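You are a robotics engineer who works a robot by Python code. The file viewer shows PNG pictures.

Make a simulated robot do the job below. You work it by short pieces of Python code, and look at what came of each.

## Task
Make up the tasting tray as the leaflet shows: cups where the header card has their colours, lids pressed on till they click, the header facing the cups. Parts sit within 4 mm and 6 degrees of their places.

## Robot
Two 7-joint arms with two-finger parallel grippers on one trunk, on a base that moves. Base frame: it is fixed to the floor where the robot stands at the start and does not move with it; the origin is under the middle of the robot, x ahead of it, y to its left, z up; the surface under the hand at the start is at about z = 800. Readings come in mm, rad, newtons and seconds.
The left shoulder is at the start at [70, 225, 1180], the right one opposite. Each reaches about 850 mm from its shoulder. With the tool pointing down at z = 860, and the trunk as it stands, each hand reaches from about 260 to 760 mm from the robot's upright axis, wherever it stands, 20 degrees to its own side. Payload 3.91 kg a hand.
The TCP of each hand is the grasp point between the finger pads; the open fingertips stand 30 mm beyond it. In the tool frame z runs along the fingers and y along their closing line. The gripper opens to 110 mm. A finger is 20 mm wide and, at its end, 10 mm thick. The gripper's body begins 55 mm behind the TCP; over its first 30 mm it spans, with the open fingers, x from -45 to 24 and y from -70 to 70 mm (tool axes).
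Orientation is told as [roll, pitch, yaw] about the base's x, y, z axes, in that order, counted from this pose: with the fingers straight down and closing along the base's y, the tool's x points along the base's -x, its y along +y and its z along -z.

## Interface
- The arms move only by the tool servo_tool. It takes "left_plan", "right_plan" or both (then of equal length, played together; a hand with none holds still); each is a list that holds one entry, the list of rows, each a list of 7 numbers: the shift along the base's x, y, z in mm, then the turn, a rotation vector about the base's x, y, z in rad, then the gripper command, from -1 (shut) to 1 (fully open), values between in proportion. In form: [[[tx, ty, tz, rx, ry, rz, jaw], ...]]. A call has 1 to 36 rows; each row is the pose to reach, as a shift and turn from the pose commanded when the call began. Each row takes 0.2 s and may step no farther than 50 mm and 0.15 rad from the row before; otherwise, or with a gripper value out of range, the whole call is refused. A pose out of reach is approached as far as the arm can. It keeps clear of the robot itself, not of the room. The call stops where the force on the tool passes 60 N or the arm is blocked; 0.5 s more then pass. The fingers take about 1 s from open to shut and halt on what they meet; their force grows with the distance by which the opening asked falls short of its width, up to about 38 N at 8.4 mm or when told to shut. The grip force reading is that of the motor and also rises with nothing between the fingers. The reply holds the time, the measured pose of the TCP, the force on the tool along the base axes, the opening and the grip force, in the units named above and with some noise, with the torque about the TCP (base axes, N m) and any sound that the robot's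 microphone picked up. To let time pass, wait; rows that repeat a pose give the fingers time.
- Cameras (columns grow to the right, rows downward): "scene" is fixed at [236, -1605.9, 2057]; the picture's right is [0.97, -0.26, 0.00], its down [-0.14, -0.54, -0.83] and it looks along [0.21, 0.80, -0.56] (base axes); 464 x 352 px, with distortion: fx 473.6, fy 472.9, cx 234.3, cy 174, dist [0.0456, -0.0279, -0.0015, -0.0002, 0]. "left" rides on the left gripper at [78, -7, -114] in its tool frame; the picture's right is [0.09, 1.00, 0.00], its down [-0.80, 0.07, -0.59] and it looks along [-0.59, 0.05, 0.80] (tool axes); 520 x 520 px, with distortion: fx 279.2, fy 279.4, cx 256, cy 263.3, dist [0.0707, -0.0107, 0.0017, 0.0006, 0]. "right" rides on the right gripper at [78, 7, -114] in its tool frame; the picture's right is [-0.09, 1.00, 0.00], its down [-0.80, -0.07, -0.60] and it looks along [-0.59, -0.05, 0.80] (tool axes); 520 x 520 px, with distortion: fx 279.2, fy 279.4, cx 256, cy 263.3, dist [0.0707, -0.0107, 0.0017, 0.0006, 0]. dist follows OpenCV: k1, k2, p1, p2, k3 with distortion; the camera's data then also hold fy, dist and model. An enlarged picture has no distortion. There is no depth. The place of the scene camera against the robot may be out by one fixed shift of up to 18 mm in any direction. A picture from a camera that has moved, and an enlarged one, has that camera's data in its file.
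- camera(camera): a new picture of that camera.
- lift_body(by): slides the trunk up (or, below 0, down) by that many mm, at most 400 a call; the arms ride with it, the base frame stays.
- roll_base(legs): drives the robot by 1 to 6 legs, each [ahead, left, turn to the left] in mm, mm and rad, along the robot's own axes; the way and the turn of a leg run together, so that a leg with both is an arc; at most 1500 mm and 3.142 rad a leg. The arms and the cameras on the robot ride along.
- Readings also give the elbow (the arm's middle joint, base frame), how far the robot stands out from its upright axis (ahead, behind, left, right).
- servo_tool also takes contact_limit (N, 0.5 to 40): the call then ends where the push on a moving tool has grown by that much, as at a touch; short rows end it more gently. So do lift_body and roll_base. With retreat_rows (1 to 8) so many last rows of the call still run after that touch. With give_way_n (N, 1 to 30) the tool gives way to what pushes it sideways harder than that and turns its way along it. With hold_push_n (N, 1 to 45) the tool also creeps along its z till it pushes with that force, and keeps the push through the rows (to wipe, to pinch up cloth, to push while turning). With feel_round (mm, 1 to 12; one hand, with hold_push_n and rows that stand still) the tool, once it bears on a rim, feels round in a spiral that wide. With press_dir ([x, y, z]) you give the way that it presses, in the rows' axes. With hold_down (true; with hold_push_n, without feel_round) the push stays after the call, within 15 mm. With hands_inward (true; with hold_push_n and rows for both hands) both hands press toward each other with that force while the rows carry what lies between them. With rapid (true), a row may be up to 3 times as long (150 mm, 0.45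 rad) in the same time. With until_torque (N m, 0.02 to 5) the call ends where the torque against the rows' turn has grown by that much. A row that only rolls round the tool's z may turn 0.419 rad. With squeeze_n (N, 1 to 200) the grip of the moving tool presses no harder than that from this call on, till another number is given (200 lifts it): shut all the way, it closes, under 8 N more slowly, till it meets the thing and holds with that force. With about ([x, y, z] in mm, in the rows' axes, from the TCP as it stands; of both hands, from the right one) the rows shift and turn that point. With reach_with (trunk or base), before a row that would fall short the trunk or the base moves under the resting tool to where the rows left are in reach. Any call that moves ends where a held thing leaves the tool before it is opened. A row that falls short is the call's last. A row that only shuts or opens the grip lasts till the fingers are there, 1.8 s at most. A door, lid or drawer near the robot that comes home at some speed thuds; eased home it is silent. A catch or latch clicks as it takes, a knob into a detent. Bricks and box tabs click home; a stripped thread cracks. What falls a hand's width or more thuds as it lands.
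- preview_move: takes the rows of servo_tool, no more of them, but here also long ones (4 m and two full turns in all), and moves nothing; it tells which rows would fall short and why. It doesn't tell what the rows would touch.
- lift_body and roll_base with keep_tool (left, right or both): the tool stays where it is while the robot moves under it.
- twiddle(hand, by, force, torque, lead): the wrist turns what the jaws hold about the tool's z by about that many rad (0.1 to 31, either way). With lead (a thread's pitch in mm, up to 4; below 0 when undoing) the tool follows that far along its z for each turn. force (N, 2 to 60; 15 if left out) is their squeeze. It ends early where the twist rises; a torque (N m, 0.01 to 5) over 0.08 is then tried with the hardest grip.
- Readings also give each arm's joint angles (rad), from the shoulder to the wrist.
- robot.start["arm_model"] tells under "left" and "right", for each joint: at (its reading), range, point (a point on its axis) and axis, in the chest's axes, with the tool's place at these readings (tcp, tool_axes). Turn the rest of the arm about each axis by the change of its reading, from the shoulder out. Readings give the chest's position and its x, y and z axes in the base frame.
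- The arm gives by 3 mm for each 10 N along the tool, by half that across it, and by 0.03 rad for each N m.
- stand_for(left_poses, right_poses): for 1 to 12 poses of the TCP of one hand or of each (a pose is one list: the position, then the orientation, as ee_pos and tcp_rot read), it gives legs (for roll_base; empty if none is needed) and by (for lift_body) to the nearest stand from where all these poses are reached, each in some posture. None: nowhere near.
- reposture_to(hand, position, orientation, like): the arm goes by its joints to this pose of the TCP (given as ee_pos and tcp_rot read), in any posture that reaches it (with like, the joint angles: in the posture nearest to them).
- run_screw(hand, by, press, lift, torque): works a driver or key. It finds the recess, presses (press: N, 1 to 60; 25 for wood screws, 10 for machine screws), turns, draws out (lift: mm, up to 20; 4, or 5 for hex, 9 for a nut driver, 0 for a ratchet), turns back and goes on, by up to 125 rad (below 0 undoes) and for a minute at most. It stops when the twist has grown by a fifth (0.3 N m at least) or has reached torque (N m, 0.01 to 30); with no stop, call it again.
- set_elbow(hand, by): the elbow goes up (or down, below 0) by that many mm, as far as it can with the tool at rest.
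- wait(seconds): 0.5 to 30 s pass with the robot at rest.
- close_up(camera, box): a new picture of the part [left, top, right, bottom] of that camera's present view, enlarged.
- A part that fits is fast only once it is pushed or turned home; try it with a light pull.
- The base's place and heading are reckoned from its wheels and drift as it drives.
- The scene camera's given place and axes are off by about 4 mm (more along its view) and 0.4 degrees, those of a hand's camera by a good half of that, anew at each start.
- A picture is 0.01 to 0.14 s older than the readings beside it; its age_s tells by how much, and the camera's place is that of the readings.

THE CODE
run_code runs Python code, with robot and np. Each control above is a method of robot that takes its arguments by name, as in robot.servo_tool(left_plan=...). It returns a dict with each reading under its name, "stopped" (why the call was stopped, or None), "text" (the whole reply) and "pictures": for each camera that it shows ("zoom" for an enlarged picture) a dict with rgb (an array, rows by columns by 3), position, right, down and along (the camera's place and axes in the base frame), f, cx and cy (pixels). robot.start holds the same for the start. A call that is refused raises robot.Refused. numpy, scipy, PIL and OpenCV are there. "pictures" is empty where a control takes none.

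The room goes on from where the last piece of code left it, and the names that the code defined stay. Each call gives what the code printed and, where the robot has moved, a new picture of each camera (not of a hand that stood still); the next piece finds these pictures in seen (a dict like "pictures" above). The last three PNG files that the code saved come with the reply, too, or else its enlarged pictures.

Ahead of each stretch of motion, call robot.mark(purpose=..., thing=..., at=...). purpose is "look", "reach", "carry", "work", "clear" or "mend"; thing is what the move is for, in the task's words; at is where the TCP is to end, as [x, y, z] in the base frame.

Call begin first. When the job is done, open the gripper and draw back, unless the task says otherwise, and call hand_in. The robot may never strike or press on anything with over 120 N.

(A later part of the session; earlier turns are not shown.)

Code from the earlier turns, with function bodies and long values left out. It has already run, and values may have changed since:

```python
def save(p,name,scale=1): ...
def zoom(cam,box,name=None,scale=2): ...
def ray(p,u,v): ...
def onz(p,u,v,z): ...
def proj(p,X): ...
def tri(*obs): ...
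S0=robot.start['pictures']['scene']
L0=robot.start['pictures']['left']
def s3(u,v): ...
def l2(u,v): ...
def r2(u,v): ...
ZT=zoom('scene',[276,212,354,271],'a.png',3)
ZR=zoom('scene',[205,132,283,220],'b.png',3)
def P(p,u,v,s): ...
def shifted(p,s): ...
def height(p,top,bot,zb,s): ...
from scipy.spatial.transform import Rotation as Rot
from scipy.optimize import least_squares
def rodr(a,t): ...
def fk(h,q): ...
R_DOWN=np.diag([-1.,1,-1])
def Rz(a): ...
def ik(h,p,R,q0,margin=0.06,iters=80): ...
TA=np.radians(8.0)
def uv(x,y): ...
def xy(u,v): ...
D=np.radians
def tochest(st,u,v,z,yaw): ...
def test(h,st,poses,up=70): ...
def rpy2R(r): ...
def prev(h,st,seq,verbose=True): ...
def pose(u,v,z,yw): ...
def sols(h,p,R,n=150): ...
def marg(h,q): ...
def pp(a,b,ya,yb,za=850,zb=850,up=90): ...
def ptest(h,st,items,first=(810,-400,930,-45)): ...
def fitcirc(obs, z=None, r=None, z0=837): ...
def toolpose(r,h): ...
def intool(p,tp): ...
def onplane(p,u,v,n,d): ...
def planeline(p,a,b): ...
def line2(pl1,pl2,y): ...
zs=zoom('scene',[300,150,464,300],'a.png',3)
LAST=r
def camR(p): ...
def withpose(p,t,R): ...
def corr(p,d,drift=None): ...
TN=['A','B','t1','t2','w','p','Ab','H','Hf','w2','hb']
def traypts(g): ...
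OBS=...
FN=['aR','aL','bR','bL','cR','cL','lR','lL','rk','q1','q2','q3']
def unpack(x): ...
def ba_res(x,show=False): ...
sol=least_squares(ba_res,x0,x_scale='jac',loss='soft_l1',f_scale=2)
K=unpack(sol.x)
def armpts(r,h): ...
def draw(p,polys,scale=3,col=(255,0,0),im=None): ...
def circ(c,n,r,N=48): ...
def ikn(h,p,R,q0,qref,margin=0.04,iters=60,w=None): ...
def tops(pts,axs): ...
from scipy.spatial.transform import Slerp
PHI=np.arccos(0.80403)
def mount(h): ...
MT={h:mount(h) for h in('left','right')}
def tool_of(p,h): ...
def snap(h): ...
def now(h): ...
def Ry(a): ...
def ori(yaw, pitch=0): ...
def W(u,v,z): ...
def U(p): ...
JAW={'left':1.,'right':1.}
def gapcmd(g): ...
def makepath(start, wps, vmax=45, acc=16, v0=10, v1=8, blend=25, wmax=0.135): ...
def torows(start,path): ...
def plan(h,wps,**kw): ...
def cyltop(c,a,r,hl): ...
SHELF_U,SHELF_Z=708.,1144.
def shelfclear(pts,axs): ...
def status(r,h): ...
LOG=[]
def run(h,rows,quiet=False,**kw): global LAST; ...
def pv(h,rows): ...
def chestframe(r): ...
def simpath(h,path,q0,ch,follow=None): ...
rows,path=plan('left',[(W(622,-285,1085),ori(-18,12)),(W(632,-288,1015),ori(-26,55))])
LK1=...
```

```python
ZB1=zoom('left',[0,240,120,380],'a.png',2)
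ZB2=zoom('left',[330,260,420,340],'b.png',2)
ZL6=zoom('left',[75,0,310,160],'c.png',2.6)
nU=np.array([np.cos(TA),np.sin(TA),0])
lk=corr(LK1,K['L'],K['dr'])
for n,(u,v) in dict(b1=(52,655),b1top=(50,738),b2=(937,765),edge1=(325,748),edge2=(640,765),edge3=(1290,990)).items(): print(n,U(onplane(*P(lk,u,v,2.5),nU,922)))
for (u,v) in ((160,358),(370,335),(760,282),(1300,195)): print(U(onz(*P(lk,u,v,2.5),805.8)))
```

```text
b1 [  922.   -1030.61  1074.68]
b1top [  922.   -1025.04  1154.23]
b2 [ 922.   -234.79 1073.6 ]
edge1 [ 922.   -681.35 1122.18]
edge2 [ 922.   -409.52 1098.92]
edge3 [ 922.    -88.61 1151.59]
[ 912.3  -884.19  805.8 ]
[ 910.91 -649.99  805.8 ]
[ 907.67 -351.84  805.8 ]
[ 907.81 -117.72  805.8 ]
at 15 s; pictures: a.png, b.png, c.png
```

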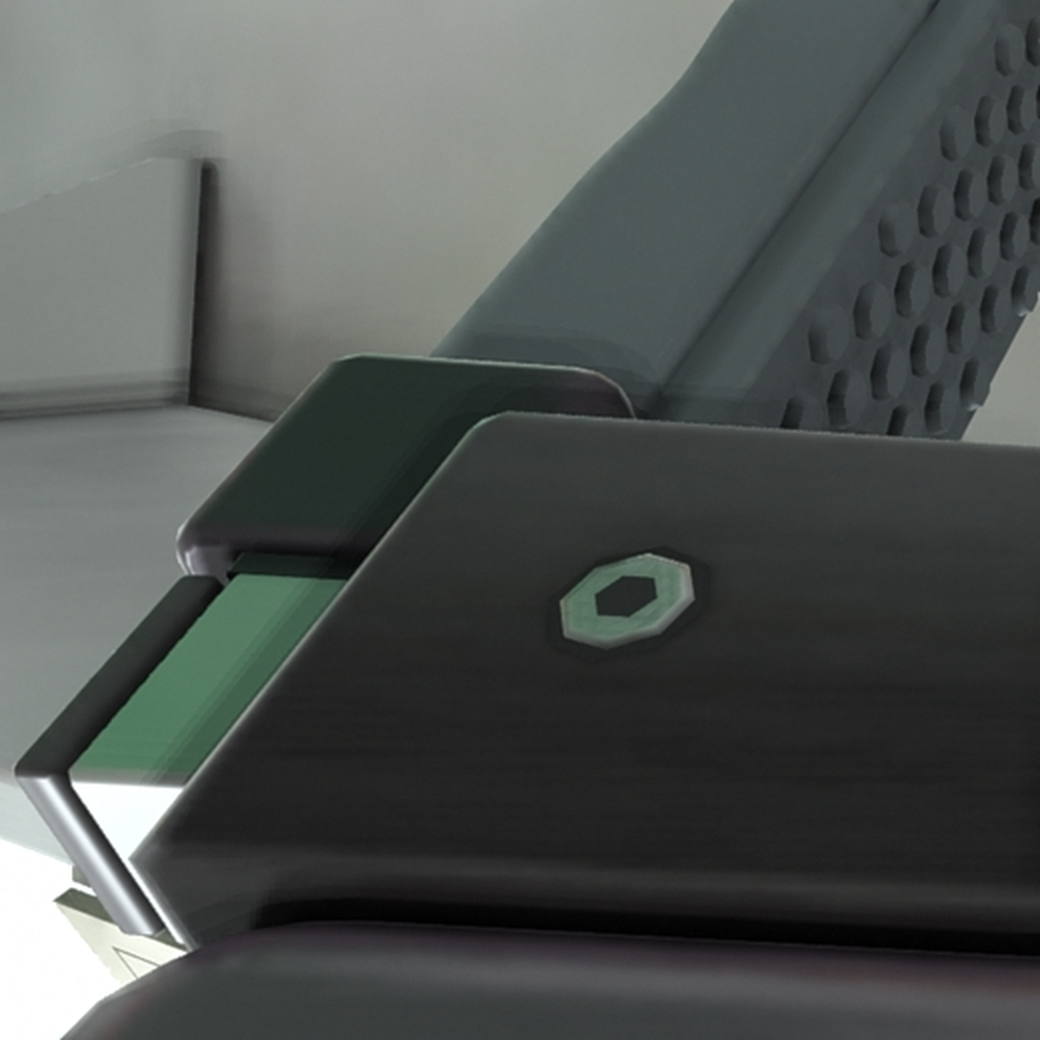

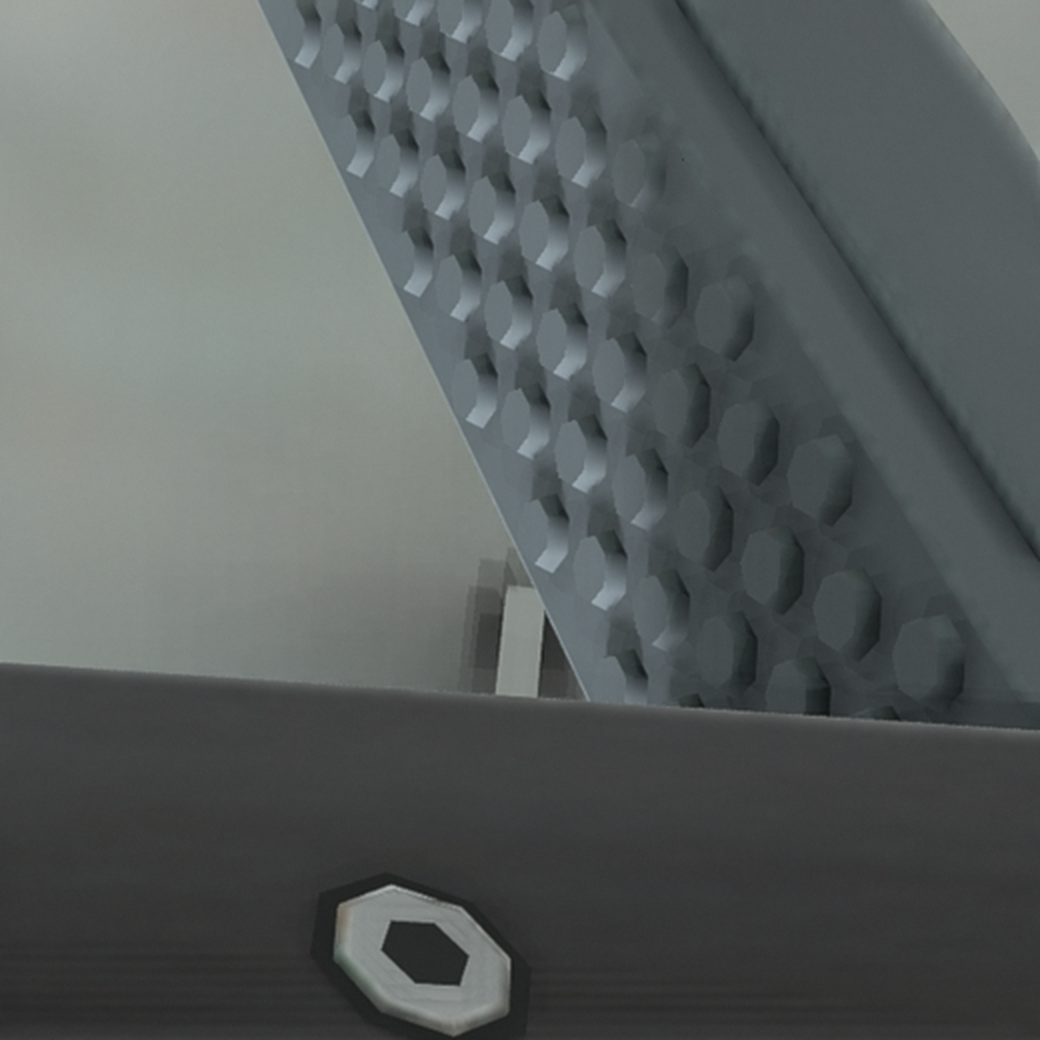

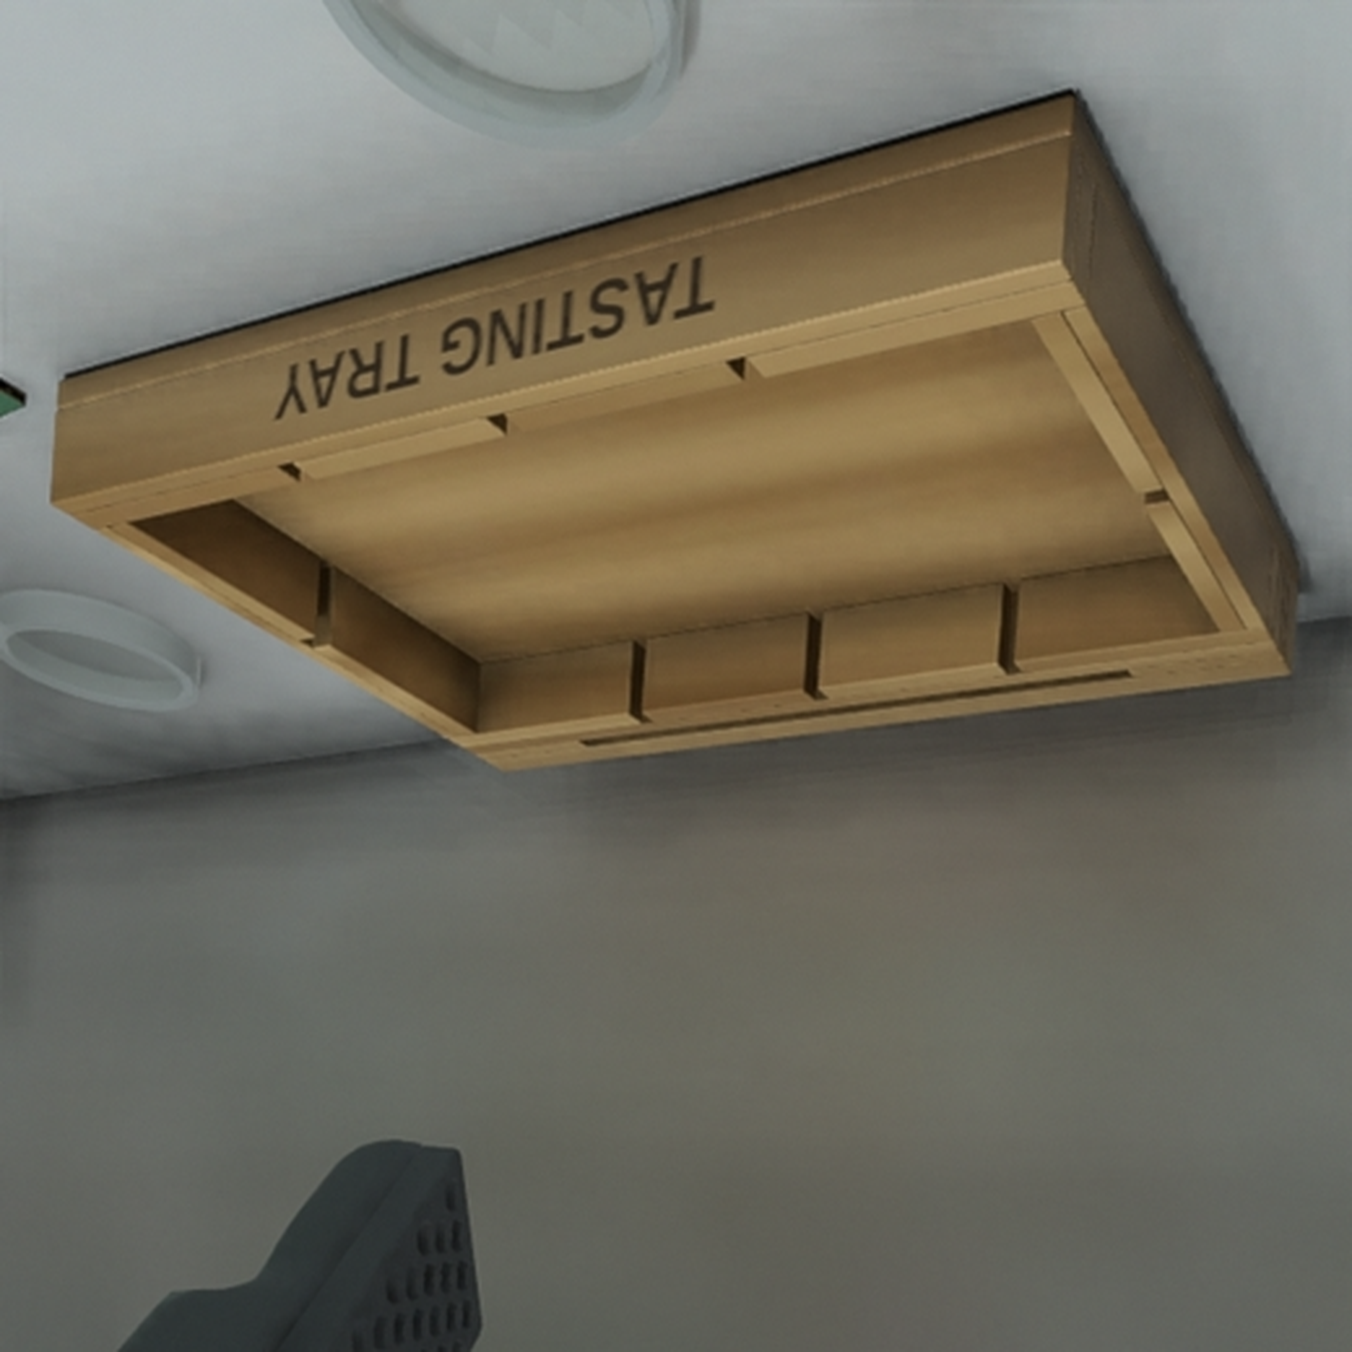

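```python
_tp=traypts
def traypts(g):
    d=_tp(g);A,B,t1,t2,w,p,Ab,H,Hf,w2,hb=g
    d.update(iBRf=(A,-B,-Hf),b2f=(A,-w/2,-Hf),b3f=(A,-p-w/2,-Hf),b3a=(A,-p-w/2,0));return d
OBS.append((ZL6,2.6,'L',1,dict(FLt=(1061,262),FLb=(1074,91),FRt=(51,501),FRb=(63,374),BLt=(1293,673),BRt=(507,770),iFL=(1031,320),iFR=(131,521),iBR=(479,732),iBL=(1221,631),iBRf=(480,663),b1f=(1003,585),b2f=(807,614),b3f=(633,642),hL1=(1128,671),hR1=(578,742),f1d=(762,377),f1a=(727,361),l1=(1138,493))))
OBS[2][4]['FRt']=(101,629)
sol=least_squares(ba_res,sol.x,x_scale='jac',loss='soft_l1',f_scale=2);K=unpack(sol.x);ba_res(sol.x,True)
np.set_printoptions(precision=4)
for c in('S','L','R','dr','tp'): print(c,K[c])
np.set_printoptions(precision=2)
print({k:float(v) for k,v in zip(TN,K['g'].round(2))})
for n,v in zip(FN,K['F']): print(n,v,uv(*v[:2]))
# fingertips with the corrected left camera
q=intool(corr(L0,K['L']),tool_of(L0,'left'))
for n,(u,v,s) in dict(tipL1=(315,408,-1),tipL2=(323,470,-1),tipR1=(716,446,1),tipR2=(699,503,1)).items(): print(n,onplane(*P(q,u,v,2),[0,0,1],30))
ZF1=zoom('left',[110,190,190,270],'a.png',2);ZF2=zoom('left',[330,205,410,285],'b.png',2)
```

```text
L 1 {'FLb': (np.float64(1.9), np.float64(-2.6)), 'iFL': (np.float64(-2.1), np.float64(-3.9)), 'l3': (np.float64(-3.9), np.float64(0.0)), 'f1c': (np.float64(2.5), np.float64(2.2))} rms 1.52
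L 1 {'iFR': (np.float64(-2.9), np.float64(-1.1))} rms 1.25
R 1 {'l3': (np.float64(-0.7), np.float64(3.9)), 'r1': (np.float64(0.9), np.float64(-2.9))} rms 1.41
S 0 {'FRt': (np.float64(2.7), np.float64(0.6)), 'iBL': (np.float64(2.0), np.float64(-2.8)), 'BRb': (np.float64(-4.2), np.float64(2.4))} rms 1.85
L 0 {} rms 0.72
L 0 {} rms 0.53
L 1 {} rms 0.54
R 0 {} rms 1.07
S 0 {'aR': (np.float64(1.3), np.float64(3.0)), 'bR': (np.float64(0.6), np.float64(2.6))} rms 1.27
R 1 {} rms 0.45
S 0 {'q1': (np.float64(-0.6), np.float64(4.8)), 'q3': (np.float64(0.3), np.float64(-3.0))} rms 2.33
L 1 {'FRt': (np.float64(2.5), np.float64(-0.1)), 'FRb': (np.float64(-1.5), np.float64(2.6)), 'BLt': (np.float64(-2.5), np.float64(1.2)), 'iFL': (np.float64(-2.5), np.float64(-2.3)), 'iBL': (np.float64(0.2), np.float64(2.5)), 'iBRf': (np.float64(2.9), np.float64(1.6)), 'b2f': (np.float64(2.5), np.float64(0.2)), 'hR1': (np.float64(0.7), np.float64(-3.5)), 'f1d': (np.float64(3.1), np.float64(-0.2))} rms 1.72
S [-11.9189  -4.3261  -0.3087   0.0007  -0.0029  -0.0107]
L [-1.5711 -1.7376  0.5234  0.0003  0.002  -0.0044]
R [ 3.1091 -1.5363  1.1528 -0.006   0.001  -0.0017]
dr [ 1.2973 -1.7796  0.0002]
tp [ 864.8981 -349.1635  829.204     0.1478]
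{'A': 53.54, 'B': 107.53, 't1': 5.74, 't2': 4.33, 'w': 4.22, 'p': 53.94, 'Ab': 75.75, 'H': 26.33, 'Hf': 18.71, 'w2': 4.05, 'hb': 81.02}
aR [689.9  -23.6  836.92] [ 679.9  -119.38]
aL [673.22  92.39 836.74] [679.53  -2.21]
bR [733.88  53.89 836.86] [734.24 -48.77]
bL [717.27 169.53 836.75] [733.88  68.05]
cR [754.64 -84.89 836.73] [ 735.49 -189.09]
cL [737.03  31.51 836.67] [734.24 -71.37]
lR [667.76 130.85 836.71] [679.47  36.64]
lL [634.81 352.97 836.67] [677.75 261.18]
rk [ 680.41 -107.89  804.16] [ 658.77 -201.54]
q1 [ 768.67 -311.2  1188.03] [ 717.88 -415.15]
q2 [ 776.98 -322.58 1198.48] [ 724.52 -427.58]
q3 [ 785.13 -326.63 1208.98] [ 732.03 -432.72]
tipL1 [  8.77 -56.1   30.  ]
tipL2 [-10.77 -56.15  30.  ]
tipR1 [ 7.52 55.94 30.  ]
tipR2 [-11.96  56.87  30.  ]
at 15 s; pictures: a.png, b.png
```

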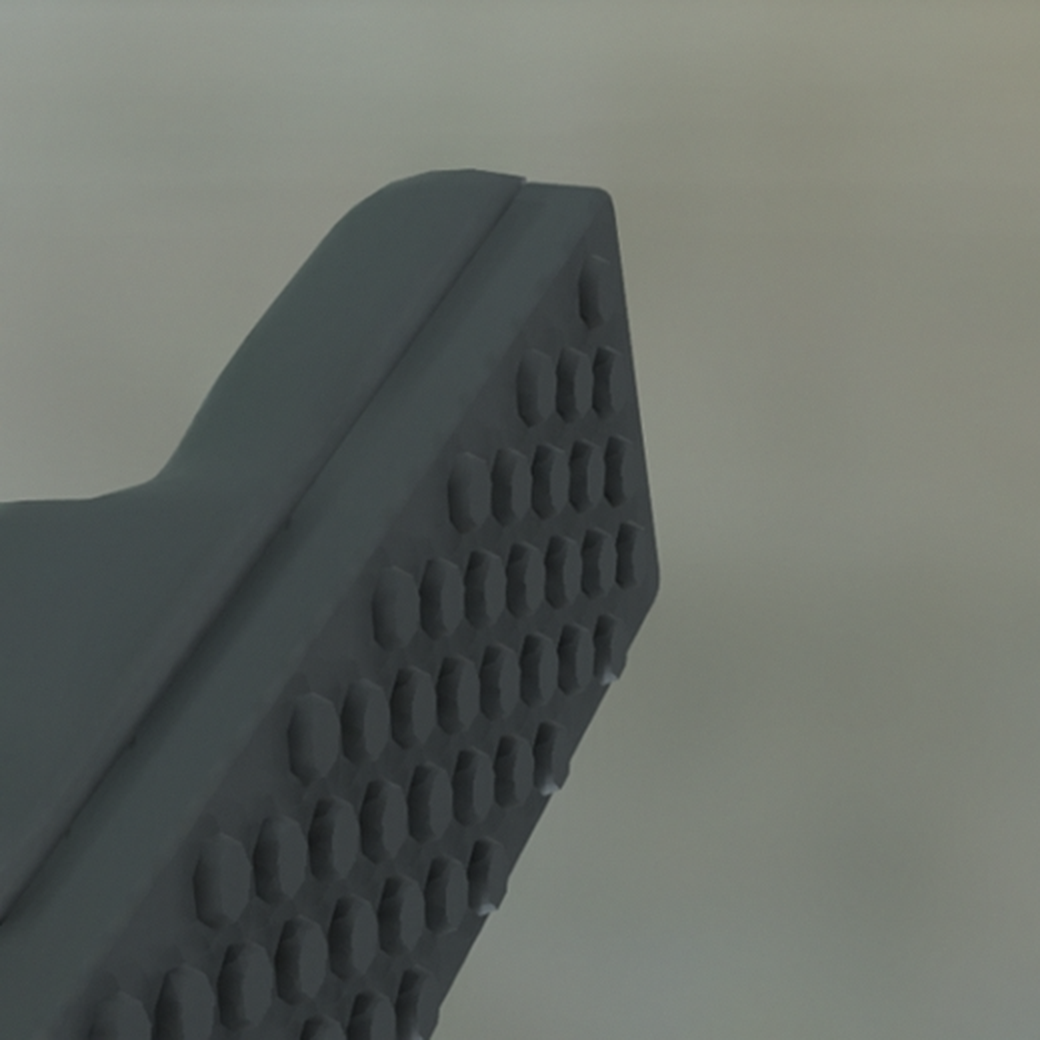

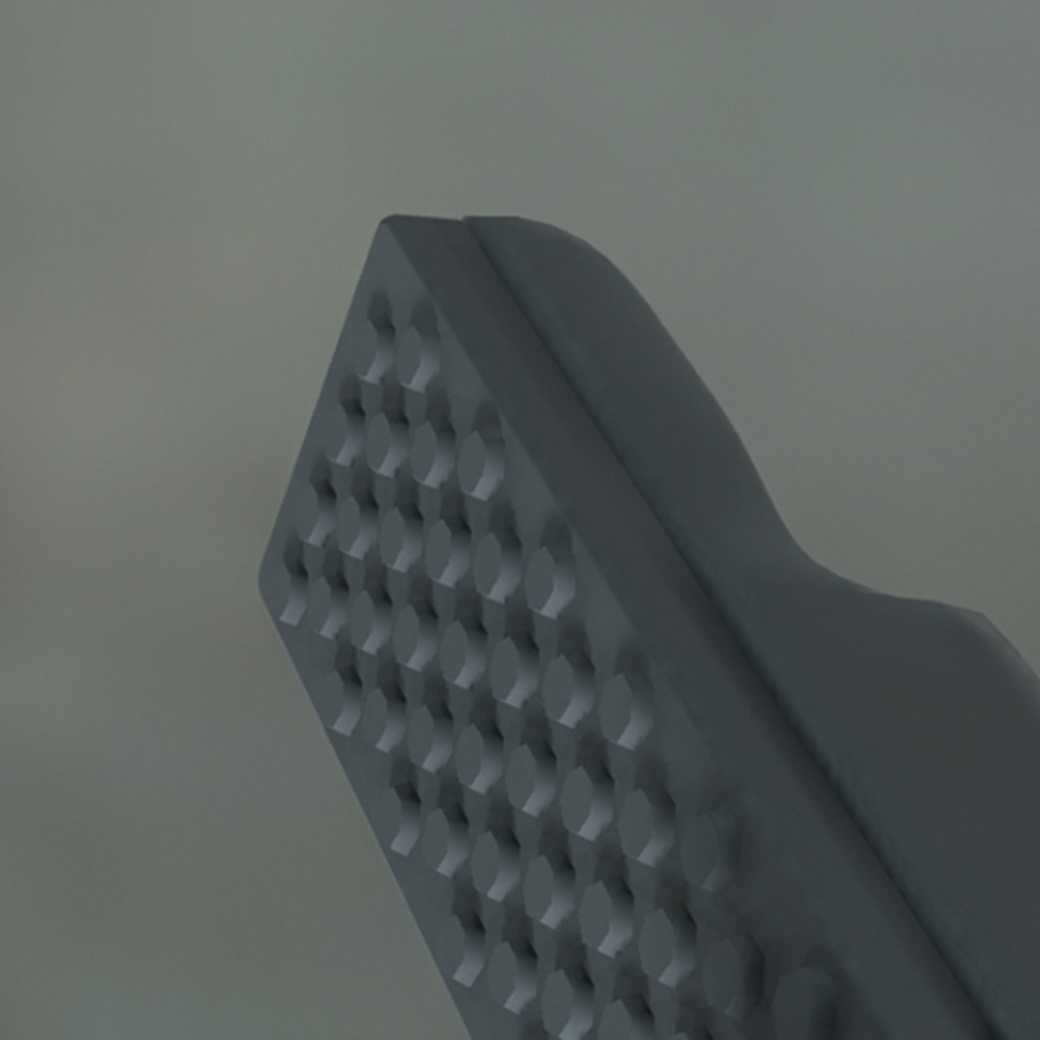

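```python
robot.mark(purpose='reach',thing='long divider',at=[*map(float,xy(679,66)),853])
r=robot.set_elbow(hand='left',by=-330);LAST=r;status(r,'left');print(r['text'])
```

```text
left t=17.9 uvz=[ 631.83 -285.58 1015.28] rpy=[ -0.01 -55.04 -26.18] F=[-0.3, -0.5, 0.5] M=[-0.04, -0.01, 0.02] gap=109.9 grip=0.1
   q=[0.213, 0.691, -1.047, 2.217, 0.593, -1.054, 0.44] elbow=[ 393.  117. 1082.] chestz=1318.7 shelf=172 stopped=None
   !! ['left hand out of reach, approached as far as the arm can: row 1']
time: 17.9
left_ee_pos: [664.6, -195.7, 1014.2]
left_tcp_rot: [0.0, -0.961, -0.32]
left_force: [-0.3, -0.5, 0.5]
left_moment: [-0.04, -0.01, 0.02]
left_finger_gap: 109.9
left_grip_force: 0.1
left_joint angles: [0.213, 0.691, -1.047, 2.217, 0.593, -1.054, 0.44]
left_elbow: [367.2, 170.1, 1086.5]
left hand out of reach, approached as far as the arm can: row 1
right_ee_pos: [593.4, -538.2, 1285.0]
right_tcp_rot: [0.002, 0.001, -0.104]
right_force: [0.8, 0.2, -1.3]
right_moment: [-0.01, -0.01, 0.0]
right_finger_gap: 110.0
right_grip_force: 0.0
right_joint angles: [-0.216, 2.534, 0.494, 1.902, -1.26, 0.899, 2.416]
right_elbow: [296.9, -617.4, 1563.6]
trunk travel left (down, up): [-815.0, 125.0]
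robot x, y, heading: [196.0, -213.5, -0.101]
stands out: [506.0, 265.0, 478.0, 468.0]
chest position: [199.3, -218.9, 1318.7]
chest axes: [[0.9946, -0.1042, -0.0028], [0.1042, 0.9946, 0.0004], [0.0027, -0.0007, 1.0]]
stops so far: 1
at 18 s; pictures: scene
```

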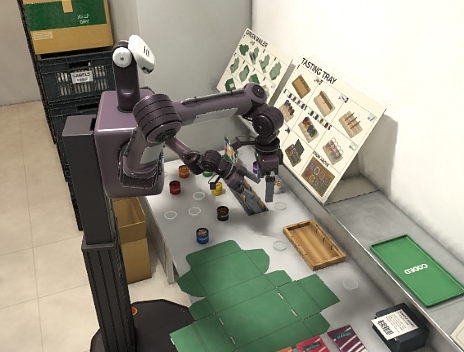

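```python
def basepose(r): x,y,h=r['robot x, y, heading'];return np.array([x,y,0]),h
def virt(st,p,R):
    # st=(u,v,heading rel. table deg,chest z) -> the same pose relative to the robot as it stands now
    b,h=basepose(LAST);Q=Rz(h)@Rz(-(TA+D(st[2])))
    return b+Q@(p-W(st[0],st[1],0))+[0,0,LAST['chest position'][2]-st[3]],Q@R
def vtest(h,st,seq,sim=True):
    p0,R0=now(h);poses=[virt(st,W(u,v,z),ori(*((y,) if np.isscalar(y) else y))) for u,v,z,y in seq]
    rows=torows((p0,R0),[(p,R,0) for p,R in poses])
    t=robot.preview_move(**{h+'_plan':[rows]})['text']
    return None if 'every row' in t else t.split('short:')[1][:130].replace('(1 is at the shoulder)','')
def pp2(a,b,ya,yb,za,zb,zc):
    fa=(min(a[0],640),a[1]);fb=(640,b[1])
    return [(640,-300,950,-30),(*fa,zc,ya),(*a,zc,ya),(*a,za,ya),(*a,zc,ya),(*fa,zc,ya),(*fb,zc,yb),(*b,zc,yb),(*b,zb,yb)]
items=[('long',pp2((679,66),(808,-555),-90,-90,850,850,890)),('sA',pp2((679,-80),(790,-414),-90,0,850,850,895)),('sB',pp2((734,-10),(790,-522),-90,0,850,850,895)),
('purple',pp2((838,92),(835,-387),-45,-45,862,868,905)),('white',pp2((846,-86),(835,-441),-45,-45,862,868,905)),('orange',pp2((503,191),(835,-495),-45,-45,862,868,905)),('black',pp2((555,-169),(835,-549),-45,-45,862,868,905)),
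('red',pp2((426,86),(781,-387),-45,-45,862,868,905)),('green',pp2((608,160),(781,-549),-45,-45,862,868,905)),('blue',pp2((430,-268),(781,-495),-45,-45,862,868,905))]
for sh,su0,sv0,cz in ((-19,393,-234,1300),(-15,380,-260,1300),(-10,360,-290,1300),(-19,360,-290,1300)):
    ax=np.array([su0,sv0,0])-Rz(D(sh))@np.array([70,225,0]);st=(ax[0],ax[1],sh,cz);print(st)
    for n,seq in items:
        t=vtest('left',st,seq)
        if t: print('   ',n,t)
```

```text
(np.float64(253.56086495518755), np.float64(-423.9519086978453), -19, 1300)
    sA  row 7 (row 7: joint 5, 7 at its end ; short by 13.0 mm and 0.07 rad; another posture of the arm reaches the
    sB  row 7 (row 7: joint 5, 7 at its end ; short by 53.0 mm and 0.157 rad; another posture of the arm reaches th
    blue  row 2, 3, 5, 6, 7 (row 2: joint 4, 5 at its end ; short by 105.0 mm and 0.122 rad; another posture of the a
(np.float64(254.15090701169805), np.float64(-459.2159777578639), -15, 1300)
    sB  row 7 (row 7: joint 5, 7 at its end ; short by 36.0 mm and 0.105 rad; another posture of the arm reaches th
    blue  row 2, 3, 5, 6, 7 (row 2: joint 4 at its end ; short by 104.0 mm and 0.122 rad; another posture of the arm 
(np.float64(251.99261731408612), np.float64(-499.42637199106167), -10, 1300)
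    sB  row 7 (row 7: joint 5, 7 at its end ; short by 12.0 mm and 0.035 rad; another posture of the arm reaches th
    purple  row 4 (row 4: joint 3 at its end ; short by 33.0 mm and 0.0 rad; another posture of the arm reaches the las
    blue  row 2, 3, 5, 6, 7 (row 2: joint 4 at its end ; short by 80.0 mm and 0.105 rad; another posture of the arm r
(np.float64(220.56086495518755), np.float64(-479.9519086978453), -19, 1300)
    sB  row 7 (row 7: joint 5, 7 at its end ; short by 12.0 mm and 0.035 rad; another posture of the arm reaches th
    purple  row 6 (row 6: joint 4 at its end ; short by 147.0 mm and 0.0 rad; another posture of the arm reaches the la
    blue  row 2, 3, 5, 6, 7 (row 2: joint 3, 4 at its end ; short by 77.0 mm and 0.087 rad; another posture of the ar
at 18 s; pictures: scene
```

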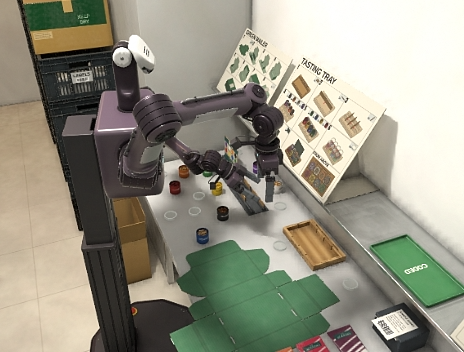

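```python
st=(254,-424,-19,1300)
def probe(seq,st=st):
    u,v,z,y=seq[-1];n=len(seq)
    t=vtest('left',st,seq+[(u,v,z,y+15*k) for k in range(1,16)])
    if t is None: return 'no limit'
    k=int(t.split('(row ')[1].split(':')[0])-n
    return f'limit at yaw {y+15*k}: '+t.split('(row')[1][:50]
print(probe([(640,-300,950,-30)]))
print(probe([(700,-450,900,-30)]))
print(probe([(760,-450,900,(-30,50)),(800,-450,870,-30)]))
print(probe([(640,-300,950,-30),(640,-80,895,-90),(679,-80,850,-90)]))
print(probe([(640,-300,950,-30),(640,-80,895,-90),(679,-80,850,-90),(640,-80,895,-90),(640,-414,895,-60),(790,-414,850,-60)]))
```

```text
limit at yaw 15:  4: joint 5, 7 at its end ; short by 1.0 mm and 0.
limit at yaw 15:  4: joint 5, 7 at its end ; short by 1.0 mm and 0.
no limit
limit at yaw 60:  13: joint 3, 7 at its end ; short by 1.0 mm and 0
limit at yaw 45:  13: joint 5, 7 at its end ; short by 1.0 mm and 0
at 18 s; pictures: scene
```

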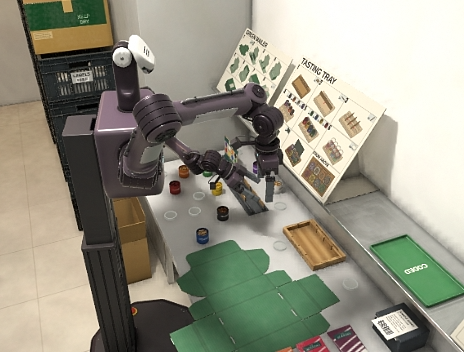

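```python
ZTAB=K['tp'][2]-K['g'][7];print('table',ZTAB)
zb1=corr(ZB1,K['L'],K['dr']);zsc=corr(zs,K['S']);ztc=corr(ZT,K['S']);zrc=corr(ZR,K['S']);s0c=corr(S0,K['S'])
print('table back edge',[U(onz(*P(ztc,u,v,3),ZTAB)) for u,v in ((610,0),(1392,878))],U(onz(*P(zrc,772,152,3),ZTAB)))
lk=corr(LK1,K['L'],K['dr']);print([U(onz(*P(lk,u,v,2.5),ZTAB)) for u,v in ((160,358),(370,335),(760,282),(1300,195))])
for z in (1150,1158,1166): print('shelf top',z,'wall',[U(onz(*P(zsc,u,v,3),z)) for u,v in ((755,285),(1392,840))],'edge',[U(onz(*P(ztc,u,v,3),z)) for u,v in ((960,0),(1392,455))])
for uu in (910,920): print('underside at wall',uu,[U(onplane(*P(zb1,u,v,2),nU,uu)) for u,v in ((190,405),(270,420),(200,160))])
for uu in (705,712): print('lip',uu,[U(onplane(*P(zb1,u,v,2),nU,uu)) for u,v in ((0,838),(70,868),(0,790))],[U(onplane(*P(ztc,u,v,3),nU,uu)) for u,v in ((908,0),(1392,518))])
print('shelf left end',U(onz(*P(s0c,648,262,3),1158)))
ZB3=zoom('left',[0,320,50,380],'a.png',2)
```

```text
table 802.8692356814425
table back edge [array([ 912.34, -275.68,  802.87]), array([ 915.79, -594.96,  802.87])] [906.71 337.45 802.87]
[array([ 916.48, -885.77,  802.87]), array([ 914.  , -650.13,  802.87]), array([ 909.37, -351.11,  802.87]), array([ 908.44, -117.09,  802.87])]
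shelf top 1150 wall [array([ 930.12, -630.86, 1150.  ]), array([  933.16, -1016.62,  1150.  ])] edge [array([ 716.74, -668.27, 1150.  ]), array([ 718.4 , -795.63, 1150.  ])]
shelf top 1158 wall [array([ 921.95, -639.52, 1158.  ]), array([  924.96, -1021.89,  1158.  ])] edge [array([ 710.44, -676.6 , 1158.  ]), array([ 712.09, -802.84, 1158.  ])]
shelf top 1166 wall [array([ 913.78, -648.18, 1166.  ]), array([  916.76, -1027.16,  1166.  ])] edge [array([ 704.15, -684.93, 1166.  ]), array([ 705.78, -810.05, 1166.  ])]
underside at wall 910 [array([ 910.  , -998.86, 1147.99]), array([ 910.  , -957.35, 1147.53]), array([  910.  , -1001.33,  1070.2 ])]
underside at wall 920 [array([  920.  , -1017.71,  1151.23]), array([ 920.  , -975.18, 1150.75]), array([  920.  , -1020.24,  1071.51])]
lip 705 [array([ 705.  , -657.49, 1159.59]), array([ 705.  , -637.18, 1160.35]), array([ 705.  , -658.3 , 1151.71])] [array([ 705.  , -669.47, 1154.36]), array([ 705.  , -813.75, 1156.07])]
lip 712 [array([ 712.  , -672.27, 1164.58]), array([ 712.  , -651.24, 1165.36]), array([ 712.  , -673.1 , 1156.42])] [array([ 712.  , -660.07, 1145.36]), array([ 712.  , -805.77, 1147.09])]
shelf left end [ 717.24  333.57 1158.  ]
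at 18 s; pictures: a.png
```

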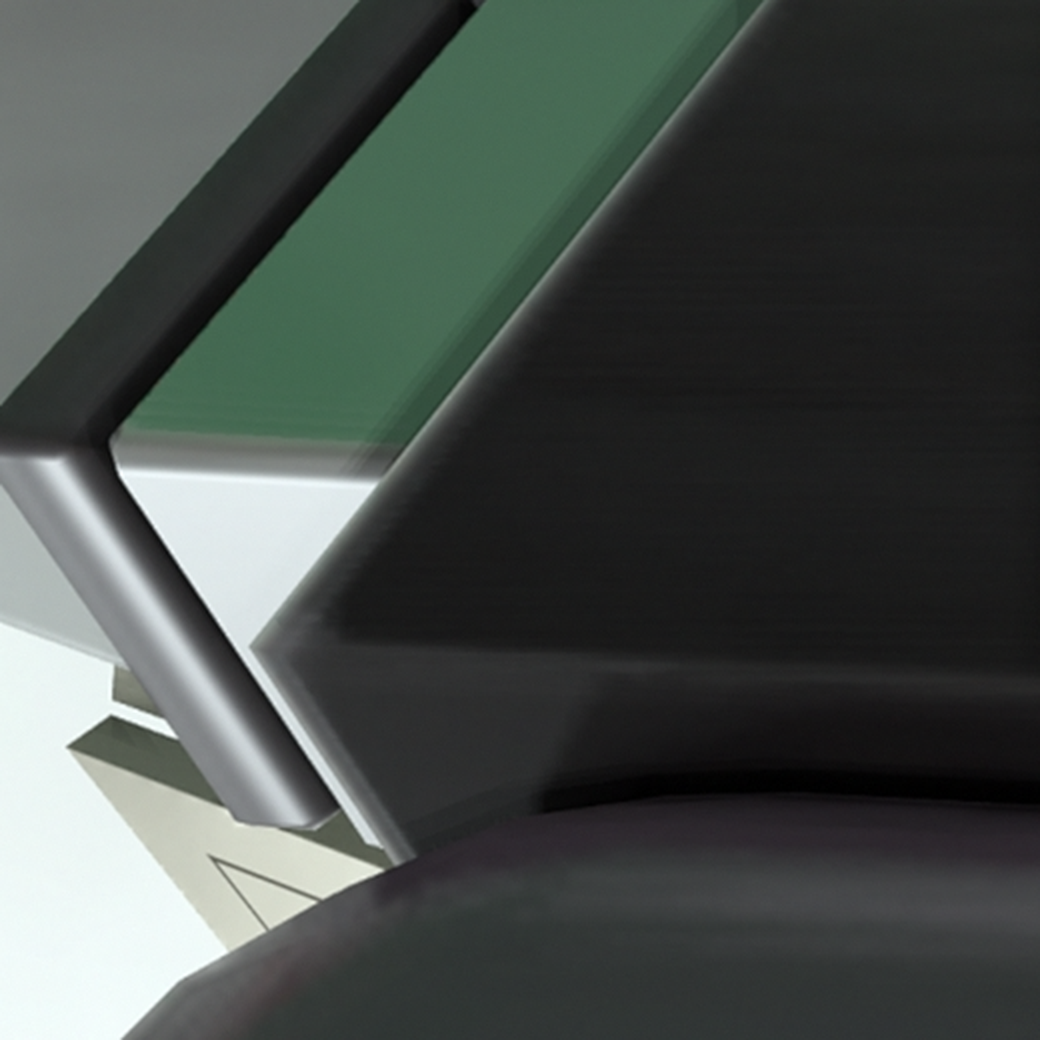

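```python
SHELF_U,SHELF_Z=703.,1149.
PRE=[(760,-450,900,(-30,50)),(800,-450,870,-30)]
def vseq(st,seq):
    u,v,z,y=seq[-1];n=len(PRE)+len(seq)
    t=vtest('left',st,PRE+seq+[(u,v,z,60),(u,v,z,110)])
    return t and f'(n={n}) '+t
def cyc(a,b,ya,yb,za,zb,zc,ym=None):
    fa=(min(a[0],645),a[1]);fb=(645,b[1]);ym=(ya+yb)/2 if ym is None else ym
    return [(645,-400,885,ym),(*fa,880,ya),(*a,880,ya),(*a,za,ya),(*a,885,ya),(*fa,885,ya),(*fb,zc,yb),(*b,zc,yb),(*b,zb,yb)]
items=[('long',cyc((679,66),(808,-555),-90,-90,853,858,885)),('sA',cyc((679,-80),(790,-414),-90,-180,853,858,893,-90)),('sB',cyc((734,-10),(790,-522),-90,-180,853,858,893,-90)),
('purple',cyc((838,92),(835,-387),90,45,866,874,908)),('white',cyc((846,-86),(835,-441),90,45,866,874,908)),('orange',cyc((503,191),(835,-495),135,45,866,874,908)),('black',cyc((555,-169),(835,-549),90,45,866,874,908)),
('red',cyc((426,86),(781,-387),140,45,866,874,908)),('green',cyc((608,160),(781,-549),120,45,866,874,908)),('yellow',cyc((596,7),(781,-441),110,45,866,874,908))]
for sh,su0,sv0,cz in ((-19,393,-234,1275),(-19,385,-245,1275),(-19,385,-245,1290),(-19,385,-245,1260)):
    ax=np.array([su0,sv0,0])-Rz(D(sh))@np.array([70,225,0]);st=(ax[0],ax[1],sh,cz);print(st)
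    for n,seq in items:
        t=vseq(st,seq)
        if t: print('   ',n,t)
```

```text
(np.float64(253.56086495518755), np.float64(-423.9519086978453), -19, 1275)
    long (n=11)  row 12, 13 (row 12: joint 5, 7 at its end ; short by 1.0 mm and 0.506 rad; another posture of the arm reach
    sA (n=11)  row 12, 13 (row 12: joint 5, 7 at its end ; short by 3.0 mm and 0.593 rad; another posture of the arm reach
    sB (n=11)  row 12, 13 (row 12: joint 5, 7 at its end ; short by 2.0 mm and 0.646 rad; another posture of the arm reach
    purple (n=11)  row 3, 4, 5, 9, 10, 11, 12, 13 (row 3: joint 5, 7 at its end ; short by 97.0 mm and 1.03 rad; another postu
    white (n=11)  row 3, 4, 5, 6, 7, 8, 9, 10, 11, 12, 13 (row 3: joint 5, 7 at its end ; short by 97.0 mm and 1.03 rad; anot
    orange (n=11)  row 3, 4, 5, 6, 7, 8, 9, 10, 11, 12, 13 (row 3: joint 5, 7 at its end ; short by 107.0 mm and 1.414 rad; an
    black (n=11)  row 3, 4, 5, 6, 7, 8, 9, 10, 11, 12, 13 (row 3: joint 5, 7 at its end ; short by 97.0 mm and 1.03 rad; anot
    red (n=11)  row 3, 4, 5, 6, 7, 8, 9, 10, 11, 12, 13 (row 3: joint 5, 7 at its end ; short by 108.0 mm and 1.466 rad; an
    green (n=11)  row 3, 4, 5, 6, 7, 8, 9, 10, 11, 12, 13 (row 3: joint 5, 7 at its end ; short by 104.0 mm and 1.292 rad; an
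    yellow (n=11)  row 3, 4, 5, 6, 7, 8, 9, 10, 11, 12, 13 (row 3: joint 5, 7 at its end ; short by 102.0 mm and 1.204 rad; an
(np.float64(245.56086495518755), np.float64(-434.9519086978453), -19, 1275)
    long (n=11)  row 12, 13 (row 12: joint 5, 7 at its end ; short by 2.0 mm and 0.436 rad; another posture of the arm reach
    sA (n=11)  row 12, 13 (row 12: joint 5, 7 at its end ; short by 1.0 mm and 0.576 rad; another posture of the arm reach
    sB (n=11)  row 12, 13 (row 12: joint 5, 7 at its end ; short by 2.0 mm and 0.593 rad; another posture of the arm reach
    purple (n=11)  row 3, 4, 5, 9, 10, 11, 12, 13 (row 3: joint 5, 7 at its end ; short by 94.0 mm and 1.012 rad; another post
    white (n=11)  row 3, 4, 5, 6, 7, 8, 9, 10, 11, 12, 13 (row 3: joint 5, 7 at its end ; short by 94.0 mm and 1.012 rad; ano
    orange (n=11)  row 3, 4, 5, 6, 7, 8, 9, 10, 11, 12, 13 (row 3: joint 5, 7 at its end ; short by 105.0 mm and 1.379 rad; an
    black (n=11)  row 3, 4, 5, 6, 7, 8, 9, 10, 11, 12, 13 (row 3: joint 5, 7 at its end ; short by 94.0 mm and 1.012 rad; ano
    red (n=11)  row 3, 4, 5, 6, 7, 8, 9, 10, 11, 12, 13 (row 3: joint 5, 7 at its end ; short by 106.0 mm and 1.431 rad; an
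    green (n=11)  row 3, 4, 5, 6, 7, 8, 9, 10, 11, 12, 13 (row 3: joint 5, 7 at its end ; short by 102.0 mm and 1.257 rad; an
    yellow (n=11)  row 3, 4, 5, 6, 7, 8, 9, 10, 11, 12, 13 (row 3: joint 5, 7 at its end ; short by 99.0 mm and 1.169 rad; ano
(np.float64(245.56086495518755), np.float64(-434.9519086978453), -19, 1290)
    sA (n=11)  row 12, 13 (row 12: joint 5, 7 at its end ; short by 2.0 mm and 0.506 rad; another posture of the arm reach
    sB (n=11)  row 12, 13 (row 12: joint 5, 7 at its end ; short by 1.0 mm and 0.506 rad; another posture of the arm reach
    purple (n=11)  row 3, 4, 9, 10, 11, 12, 13 (row 3: joint 5, 7 at its end ; short by 91.0 mm and 0.977 rad; another posture
    white (n=11)  row 3, 4, 5, 6, 7, 8, 9, 10, 11, 12, 13 (row 3: joint 5, 7 at its end ; short by 91.0 mm and 0.977 rad; ano
    orange (n=11)  row 3, 4, 5, 6, 7, 8, 9, 10, 11, 12, 13 (row 3: joint 5, 7 at its end ; short by 101.0 mm and 1.344 rad; an
    black (n=11)  row 3, 4, 5, 6, 7, 8, 9, 10, 11, 12, 13 (row 3: joint 5, 7 at its end ; short by 91.0 mm and 0.977 rad; ano
    red (n=11)  row 3, 4, 5, 6, 7, 8, 9, 10, 11, 12, 13 (row 3: joint 5, 7 at its end ; short by 103.0 mm and 1.396 rad; an
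    green (n=11)  row 3, 4, 5, 6, 7, 8, 9, 10, 11, 12, 13 (row 3: joint 5, 7 at its end ; short by 98.0 mm and 1.222 rad; ano
    yellow (n=11)  row 3, 4, 5, 6, 7, 8, 9, 10, 11, 12, 13 (row 3: joint 5, 7 at its end ; short by 96.0 mm and 1.134 rad; ano
(np.float64(245.56086495518755), np.float64(-434.9519086978453), -19, 1260)
    long (n=11)  row 12, 13 (row 12: joint 5, 7 at its end ; short by 2.0 mm and 0.576 rad; another posture of the arm reach
    sA (n=11)  row 12, 13 (row 12: joint 5, 7 at its end ; short by 1.0 mm and 0.646 rad; another posture of the arm reach
    sB (n=11)  row 12, 13 (row 12: joint 5, 7 at its end ; short by 1.0 mm and 0.716 rad; another posture of the arm reach
    purple (n=11)  row 3, 4, 5, 9, 10, 11, 12, 13 (row 3: joint 5, 7 at its end ; short by 97.0 mm and 1.03 rad; another postu
    white (n=11)  row 3, 4, 5, 6, 7, 8, 9, 10, 11, 12, 13 (row 3: joint 5, 7 at its end ; short by 97.0 mm and 1.03 rad; anot
    orange (n=11)  row 3, 4, 5, 6, 7, 8, 9, 10, 11, 12, 13 (row 3: joint 5, 7 at its end ; short by 108.0 mm and 1.414 rad; an
    black (n=11)  row 3, 4, 5, 6, 7, 8, 9, 10, 11, 12, 13 (row 3: joint 5, 7 at its end ; short by 97.0 mm and 1.03 rad; anot
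    red (n=11)  row 3, 4, 5, 6, 7, 8, 9, 10, 11, 12, 13 (row 3: joint 5, 7 at its end ; short by 109.0 mm and 1.466 rad; an
    green (n=11)  row 3, 4, 5, 6, 7, 8, 9, 10, 11, 12, 13 (row 3: joint 5, 7 at its end ; short by 105.0 mm and 1.292 rad; an
    yellow (n=11)  row 3, 4, 5, 6, 7, 8, 9, 10, 11, 12, 13 (row 3: joint 5, 7 at its end ; short by 102.0 mm and 1.204 rad; an
at 18 s; pictures: scene
```

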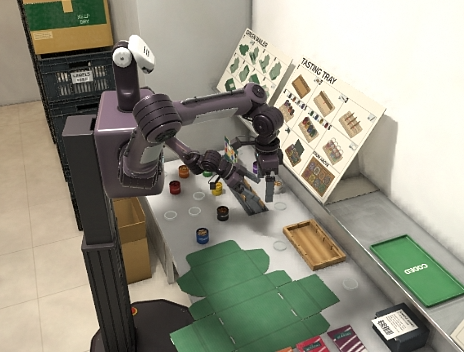

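```python
def stchest(st):
    return W(st[0],st[1],st[3])+Rz(TA+D(st[2]))@np.array([4.5,0,0]),Rz(TA+D(st[2]))
def down_sol(h,ch,p,R):
    c,C=ch;pc=C.T@(p-c);s=1 if h=='left' else -1
    az=np.arctan2(s*pc[1]-225,pc[0]-66)
    best=None
    for q7 in (-2,0,2):
        q0=np.array([0.3*np.cos(az),0.2*np.sin(az)+0.05,az,1.5,0,-1.8,q7])
        q,ok=ikn(h,pc,C.T@R,q0,np.zeros(7),w=np.array([0,0,0,0,1.,0,0]),margin=0.0)
        if ok and q[5]<-1.2: return q,ok
    return q,False
keys=[('long',679,66,853),('longT',808,-555,858),('longTup',808,-555,885),('entryR',645,-555,908),('entryL',645,-387,908),('mid',645,-235,890),('sA',679,-80,853),('purple',838,92,866),('black',555,-169,866),('red',426,86,866),('c4',835,-549,874),('c4up',835,-549,908),('c5up',781,-387,908),('lid5',808,-198,834)]
for cz in (1265,1280,1295):
    ch=stchest((248,-432,-19,cz));print(cz)
    for n,u,v,z in keys:
        q,ok=down_sol('left',ch,W(u,v,z),ori(-45))
        x,_,pts,axs=fk('left',q);pts=pts@ch[1].T+ch[0];axs=axs@ch[1].T
        print('  %8s'%n,ok,q,'elbow',U(pts[3]).round(),'shelf %.0f'%shelfclear(pts,axs))
```

```text
1265
      long True [ 0.07  0.15  1.14  1.66  0.   -1.82 -1.6 ] elbow [ 436. -191.  973.] shelf 74
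     longT True [ 0.49 -0.15 -0.27  1.2   0.   -1.72 -0.14] elbow [ 520. -340. 1014.] shelf 64
   longTup True [ 0.5  -0.15 -0.27  1.26  0.   -1.79 -0.14] elbow [ 523. -342. 1016.] shelf 41
    entryR True [ 0.13 -0.08 -0.55  1.82  0.   -1.98  0.1 ] elbow [ 431. -294.  972.] shelf 32
    entryL True [-0.2   0.04 -0.18  2.2   0.   -2.   -0.27] elbow [ 353. -221.  967.] shelf 35
       mid True [-0.35 -0.12  0.33  2.28  0.   -1.91 -0.81] elbow [ 299. -243.  978.] shelf 59
        sA True [-0.09 -0.1   0.83  1.97  0.   -1.84 -1.29] elbow [ 371. -250.  965.] shelf 74
    purple True [ 0.41  0.53  0.85  1.01  0.   -1.67 -1.42] elbow [ 548. -122. 1040.] shelf 53
     black True [-0.59 -0.4   0.56  2.42  0.11 -1.72 -1.24] elbow [ 220. -297. 1022.] shelf 133
       red True [ 0.02 -0.13  1.79  2.01 -0.   -1.88 -2.24] elbow [ 386. -261.  965.] shelf 250
        c4 True [ 0.57 -0.15 -0.23  1.14  0.   -1.73 -0.18] elbow [ 539. -346. 1027.] shelf 49
      c4up True [ 0.59 -0.15 -0.22  1.2   0.   -1.81 -0.18] elbow [ 543. -348. 1031.] shelf 19
      c5up True [ 0.2  -0.   -0.02  1.77  0.   -1.97 -0.43] elbow [ 463. -269.  975.] shelf 20
      lid5 True [ 0.14  0.07  0.43  1.62  0.   -1.77 -0.89] elbow [ 453. -234.  972.] shelf 91
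1280
      long True [ 0.06  0.14  1.14  1.62  0.   -1.78 -1.6 ] elbow [ 434. -192.  987.] shelf 74
     longT True [ 0.49 -0.15 -0.27  1.17  0.   -1.68 -0.14] elbow [ 519. -340. 1028.] shelf 62
   longTup True [ 0.5  -0.15 -0.27  1.23  0.   -1.75 -0.14] elbow [ 521. -341. 1030.] shelf 39
    entryR True [ 0.12 -0.07 -0.55  1.8   0.   -1.94  0.1 ] elbow [ 428. -290.  986.] shelf 32
    entryL True [-0.22  0.04 -0.18  2.17  0.   -1.95 -0.27] elbow [ 348. -218.  983.] shelf 35
       mid True [-0.36 -0.13  0.33  2.25  0.   -1.87 -0.81] elbow [ 295. -243.  994.] shelf 59
        sA True [-0.1  -0.1   0.83  1.94  0.   -1.8  -1.29] elbow [ 368. -252.  980.] shelf 74
    purple True [ 0.41  0.53  0.85  0.97  0.   -1.63 -1.42] elbow [ 548. -123. 1055.] shelf 51
     black True [-0.59 -0.4   0.55  2.38  0.13 -1.68 -1.25] elbow [ 219. -297. 1038.] shelf 133
       red True [ 0.03 -0.14  1.79  1.98 -0.   -1.84 -2.24] elbow [ 385. -264.  980.] shelf 250
        c4 True [ 0.57 -0.15 -0.23  1.1   0.   -1.69 -0.18] elbow [ 538. -345. 1042.] shelf 46
      c4up True [ 0.58 -0.15 -0.23  1.17  0.   -1.78 -0.18] elbow [ 541. -347. 1044.] shelf 17
      c5up True [ 0.18 -0.   -0.02  1.75  0.   -1.93 -0.43] elbow [ 459. -267.  989.] shelf 20
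      lid5 True [ 0.13  0.06  0.43  1.58  0.   -1.73 -0.89] elbow [ 451. -235.  986.] shelf 89
1295
      long True [ 0.06  0.14  1.14  1.59  0.   -1.74 -1.6 ] elbow [ 432. -194. 1002.] shelf 74
     longT True [ 0.49 -0.15 -0.27  1.13  0.   -1.64 -0.14] elbow [ 519. -339. 1043.] shelf 60
   longTup True [ 0.49 -0.15 -0.27  1.2   0.   -1.71 -0.14] elbow [ 520. -340. 1044.] shelf 37
    entryR True [ 0.11 -0.07 -0.55  1.77  0.   -1.9   0.1 ] elbow [ 425. -287. 1000.] shelf 32
    entryL True [-0.24  0.04 -0.18  2.14  0.   -1.9  -0.27] elbow [ 343. -216.  999.] shelf 35
       mid True [-0.37 -0.13  0.33  2.21  0.   -1.82 -0.81] elbow [ 291. -243. 1010.] shelf 59
        sA True [-0.1  -0.11  0.83  1.91  0.   -1.76 -1.29] elbow [ 366. -253.  995.] shelf 74
    purple True [ 0.41  0.53  0.85  0.93  0.   -1.59 -1.42] elbow [ 548. -122. 1070.] shelf 49
     black True [-0.59 -0.4   0.54  2.34  0.15 -1.64 -1.27] elbow [ 219. -297. 1053.] shelf 133
       red True [ 0.03 -0.15  1.79  1.95 -0.   -1.79 -2.24] elbow [ 385. -267.  996.] shelf 250
        c4 True [ 0.56 -0.15 -0.23  1.06  0.   -1.65 -0.18] elbow [ 538. -345. 1056.] shelf 44
      c4up True [ 0.57 -0.15 -0.23  1.14  0.   -1.74 -0.18] elbow [ 540. -346. 1058.] shelf 15
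      c5up True [ 0.17 -0.   -0.02  1.72  0.   -1.89 -0.43] elbow [ 455. -266. 1003.] shelf 20
      lid5 True [ 0.13  0.06  0.43  1.55  0.   -1.69 -0.89] elbow [ 450. -235. 1001.] shelf 86
at 18 s; pictures: none, as the robot has not moved
```

```python
c,C=chestframe(LAST);ch=(c+[0,0,-47],C)
pT,RT=W(645,50,890),ori(-89.6)
qT,ok=down_sol('left',ch,pT,RT);print(qT,ok)
q0=np.array(LAST['left_joint angles'])
HANDPTS=np.array([[sx*10,sy*65,30] for sx in(-1,1) for sy in(-1,1)]+[[x,y,-55] for x in(-45,24) for y in(-70,70)]+[[100,-7,-110],[78,-7,-97]])
for t in np.linspace(0,1,11):
    q=q0+(qT-q0)*t;x,R,pts,axs=fk('left',q);x=ch[1]@x+ch[0];R=ch[1]@R;pts=pts@ch[1].T+ch[0];axs=axs@ch[1].T
    hp=np.array([U(x+R@k) for k in HANDPTS])
    print('%.1f'%t,U(x).round(),'hand u max %.0f zmin %.0f'%(hp[:,0].max(),hp[:,2].min()),'elbow',U(pts[3]).round(),'shelf %.0f'%shelfclear(pts,axs))
```

```text
[ 0.02  0.01  0.49  1.91  0.   -1.93 -1.81] True
0.0 [ 626. -286.  970.] hand u max 682 zmin 945 elbow [ 387.  117. 1037.] shelf 182
0.1 [ 661. -271.  986.] hand u max 719 zmin 949 elbow [ 384.  102. 1026.] shelf 147
0.2 [ 692. -248.  998.] hand u max 751 zmin 951 elbow [ 379.   87. 1016.] shelf 115
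0.3 [ 717. -217. 1005.] hand u max 777 zmin 951 elbow [ 373.   72. 1007.] shelf 86
0.4 [ 736. -181. 1006.] hand u max 798 zmin 947 elbow [367.  56. 999.] shelf 62
0.5 [ 746. -140. 1001.] hand u max 811 zmin 939 elbow [360.  41. 992.] shelf 41
0.6 [747. -97. 988.] hand u max 815 zmin 928 elbow [351.  26. 986.] shelf 25
0.7 [737. -54. 970.] hand u max 808 zmin 914 elbow [342.  11. 981.] shelf 16
0.8 [717. -14. 946.] hand u max 788 zmin 897 elbow [333.  -4. 977.] shelf 17
0.9 [686.  21. 919.] hand u max 755 zmin 878 elbow [322. -19. 974.] shelf 31
1.0 [645.  50. 890.] hand u max 715 zmin 860 elbow [311. -34. 972.] shelf 54
at 18 s; pictures: none, as the robot has not moved
```

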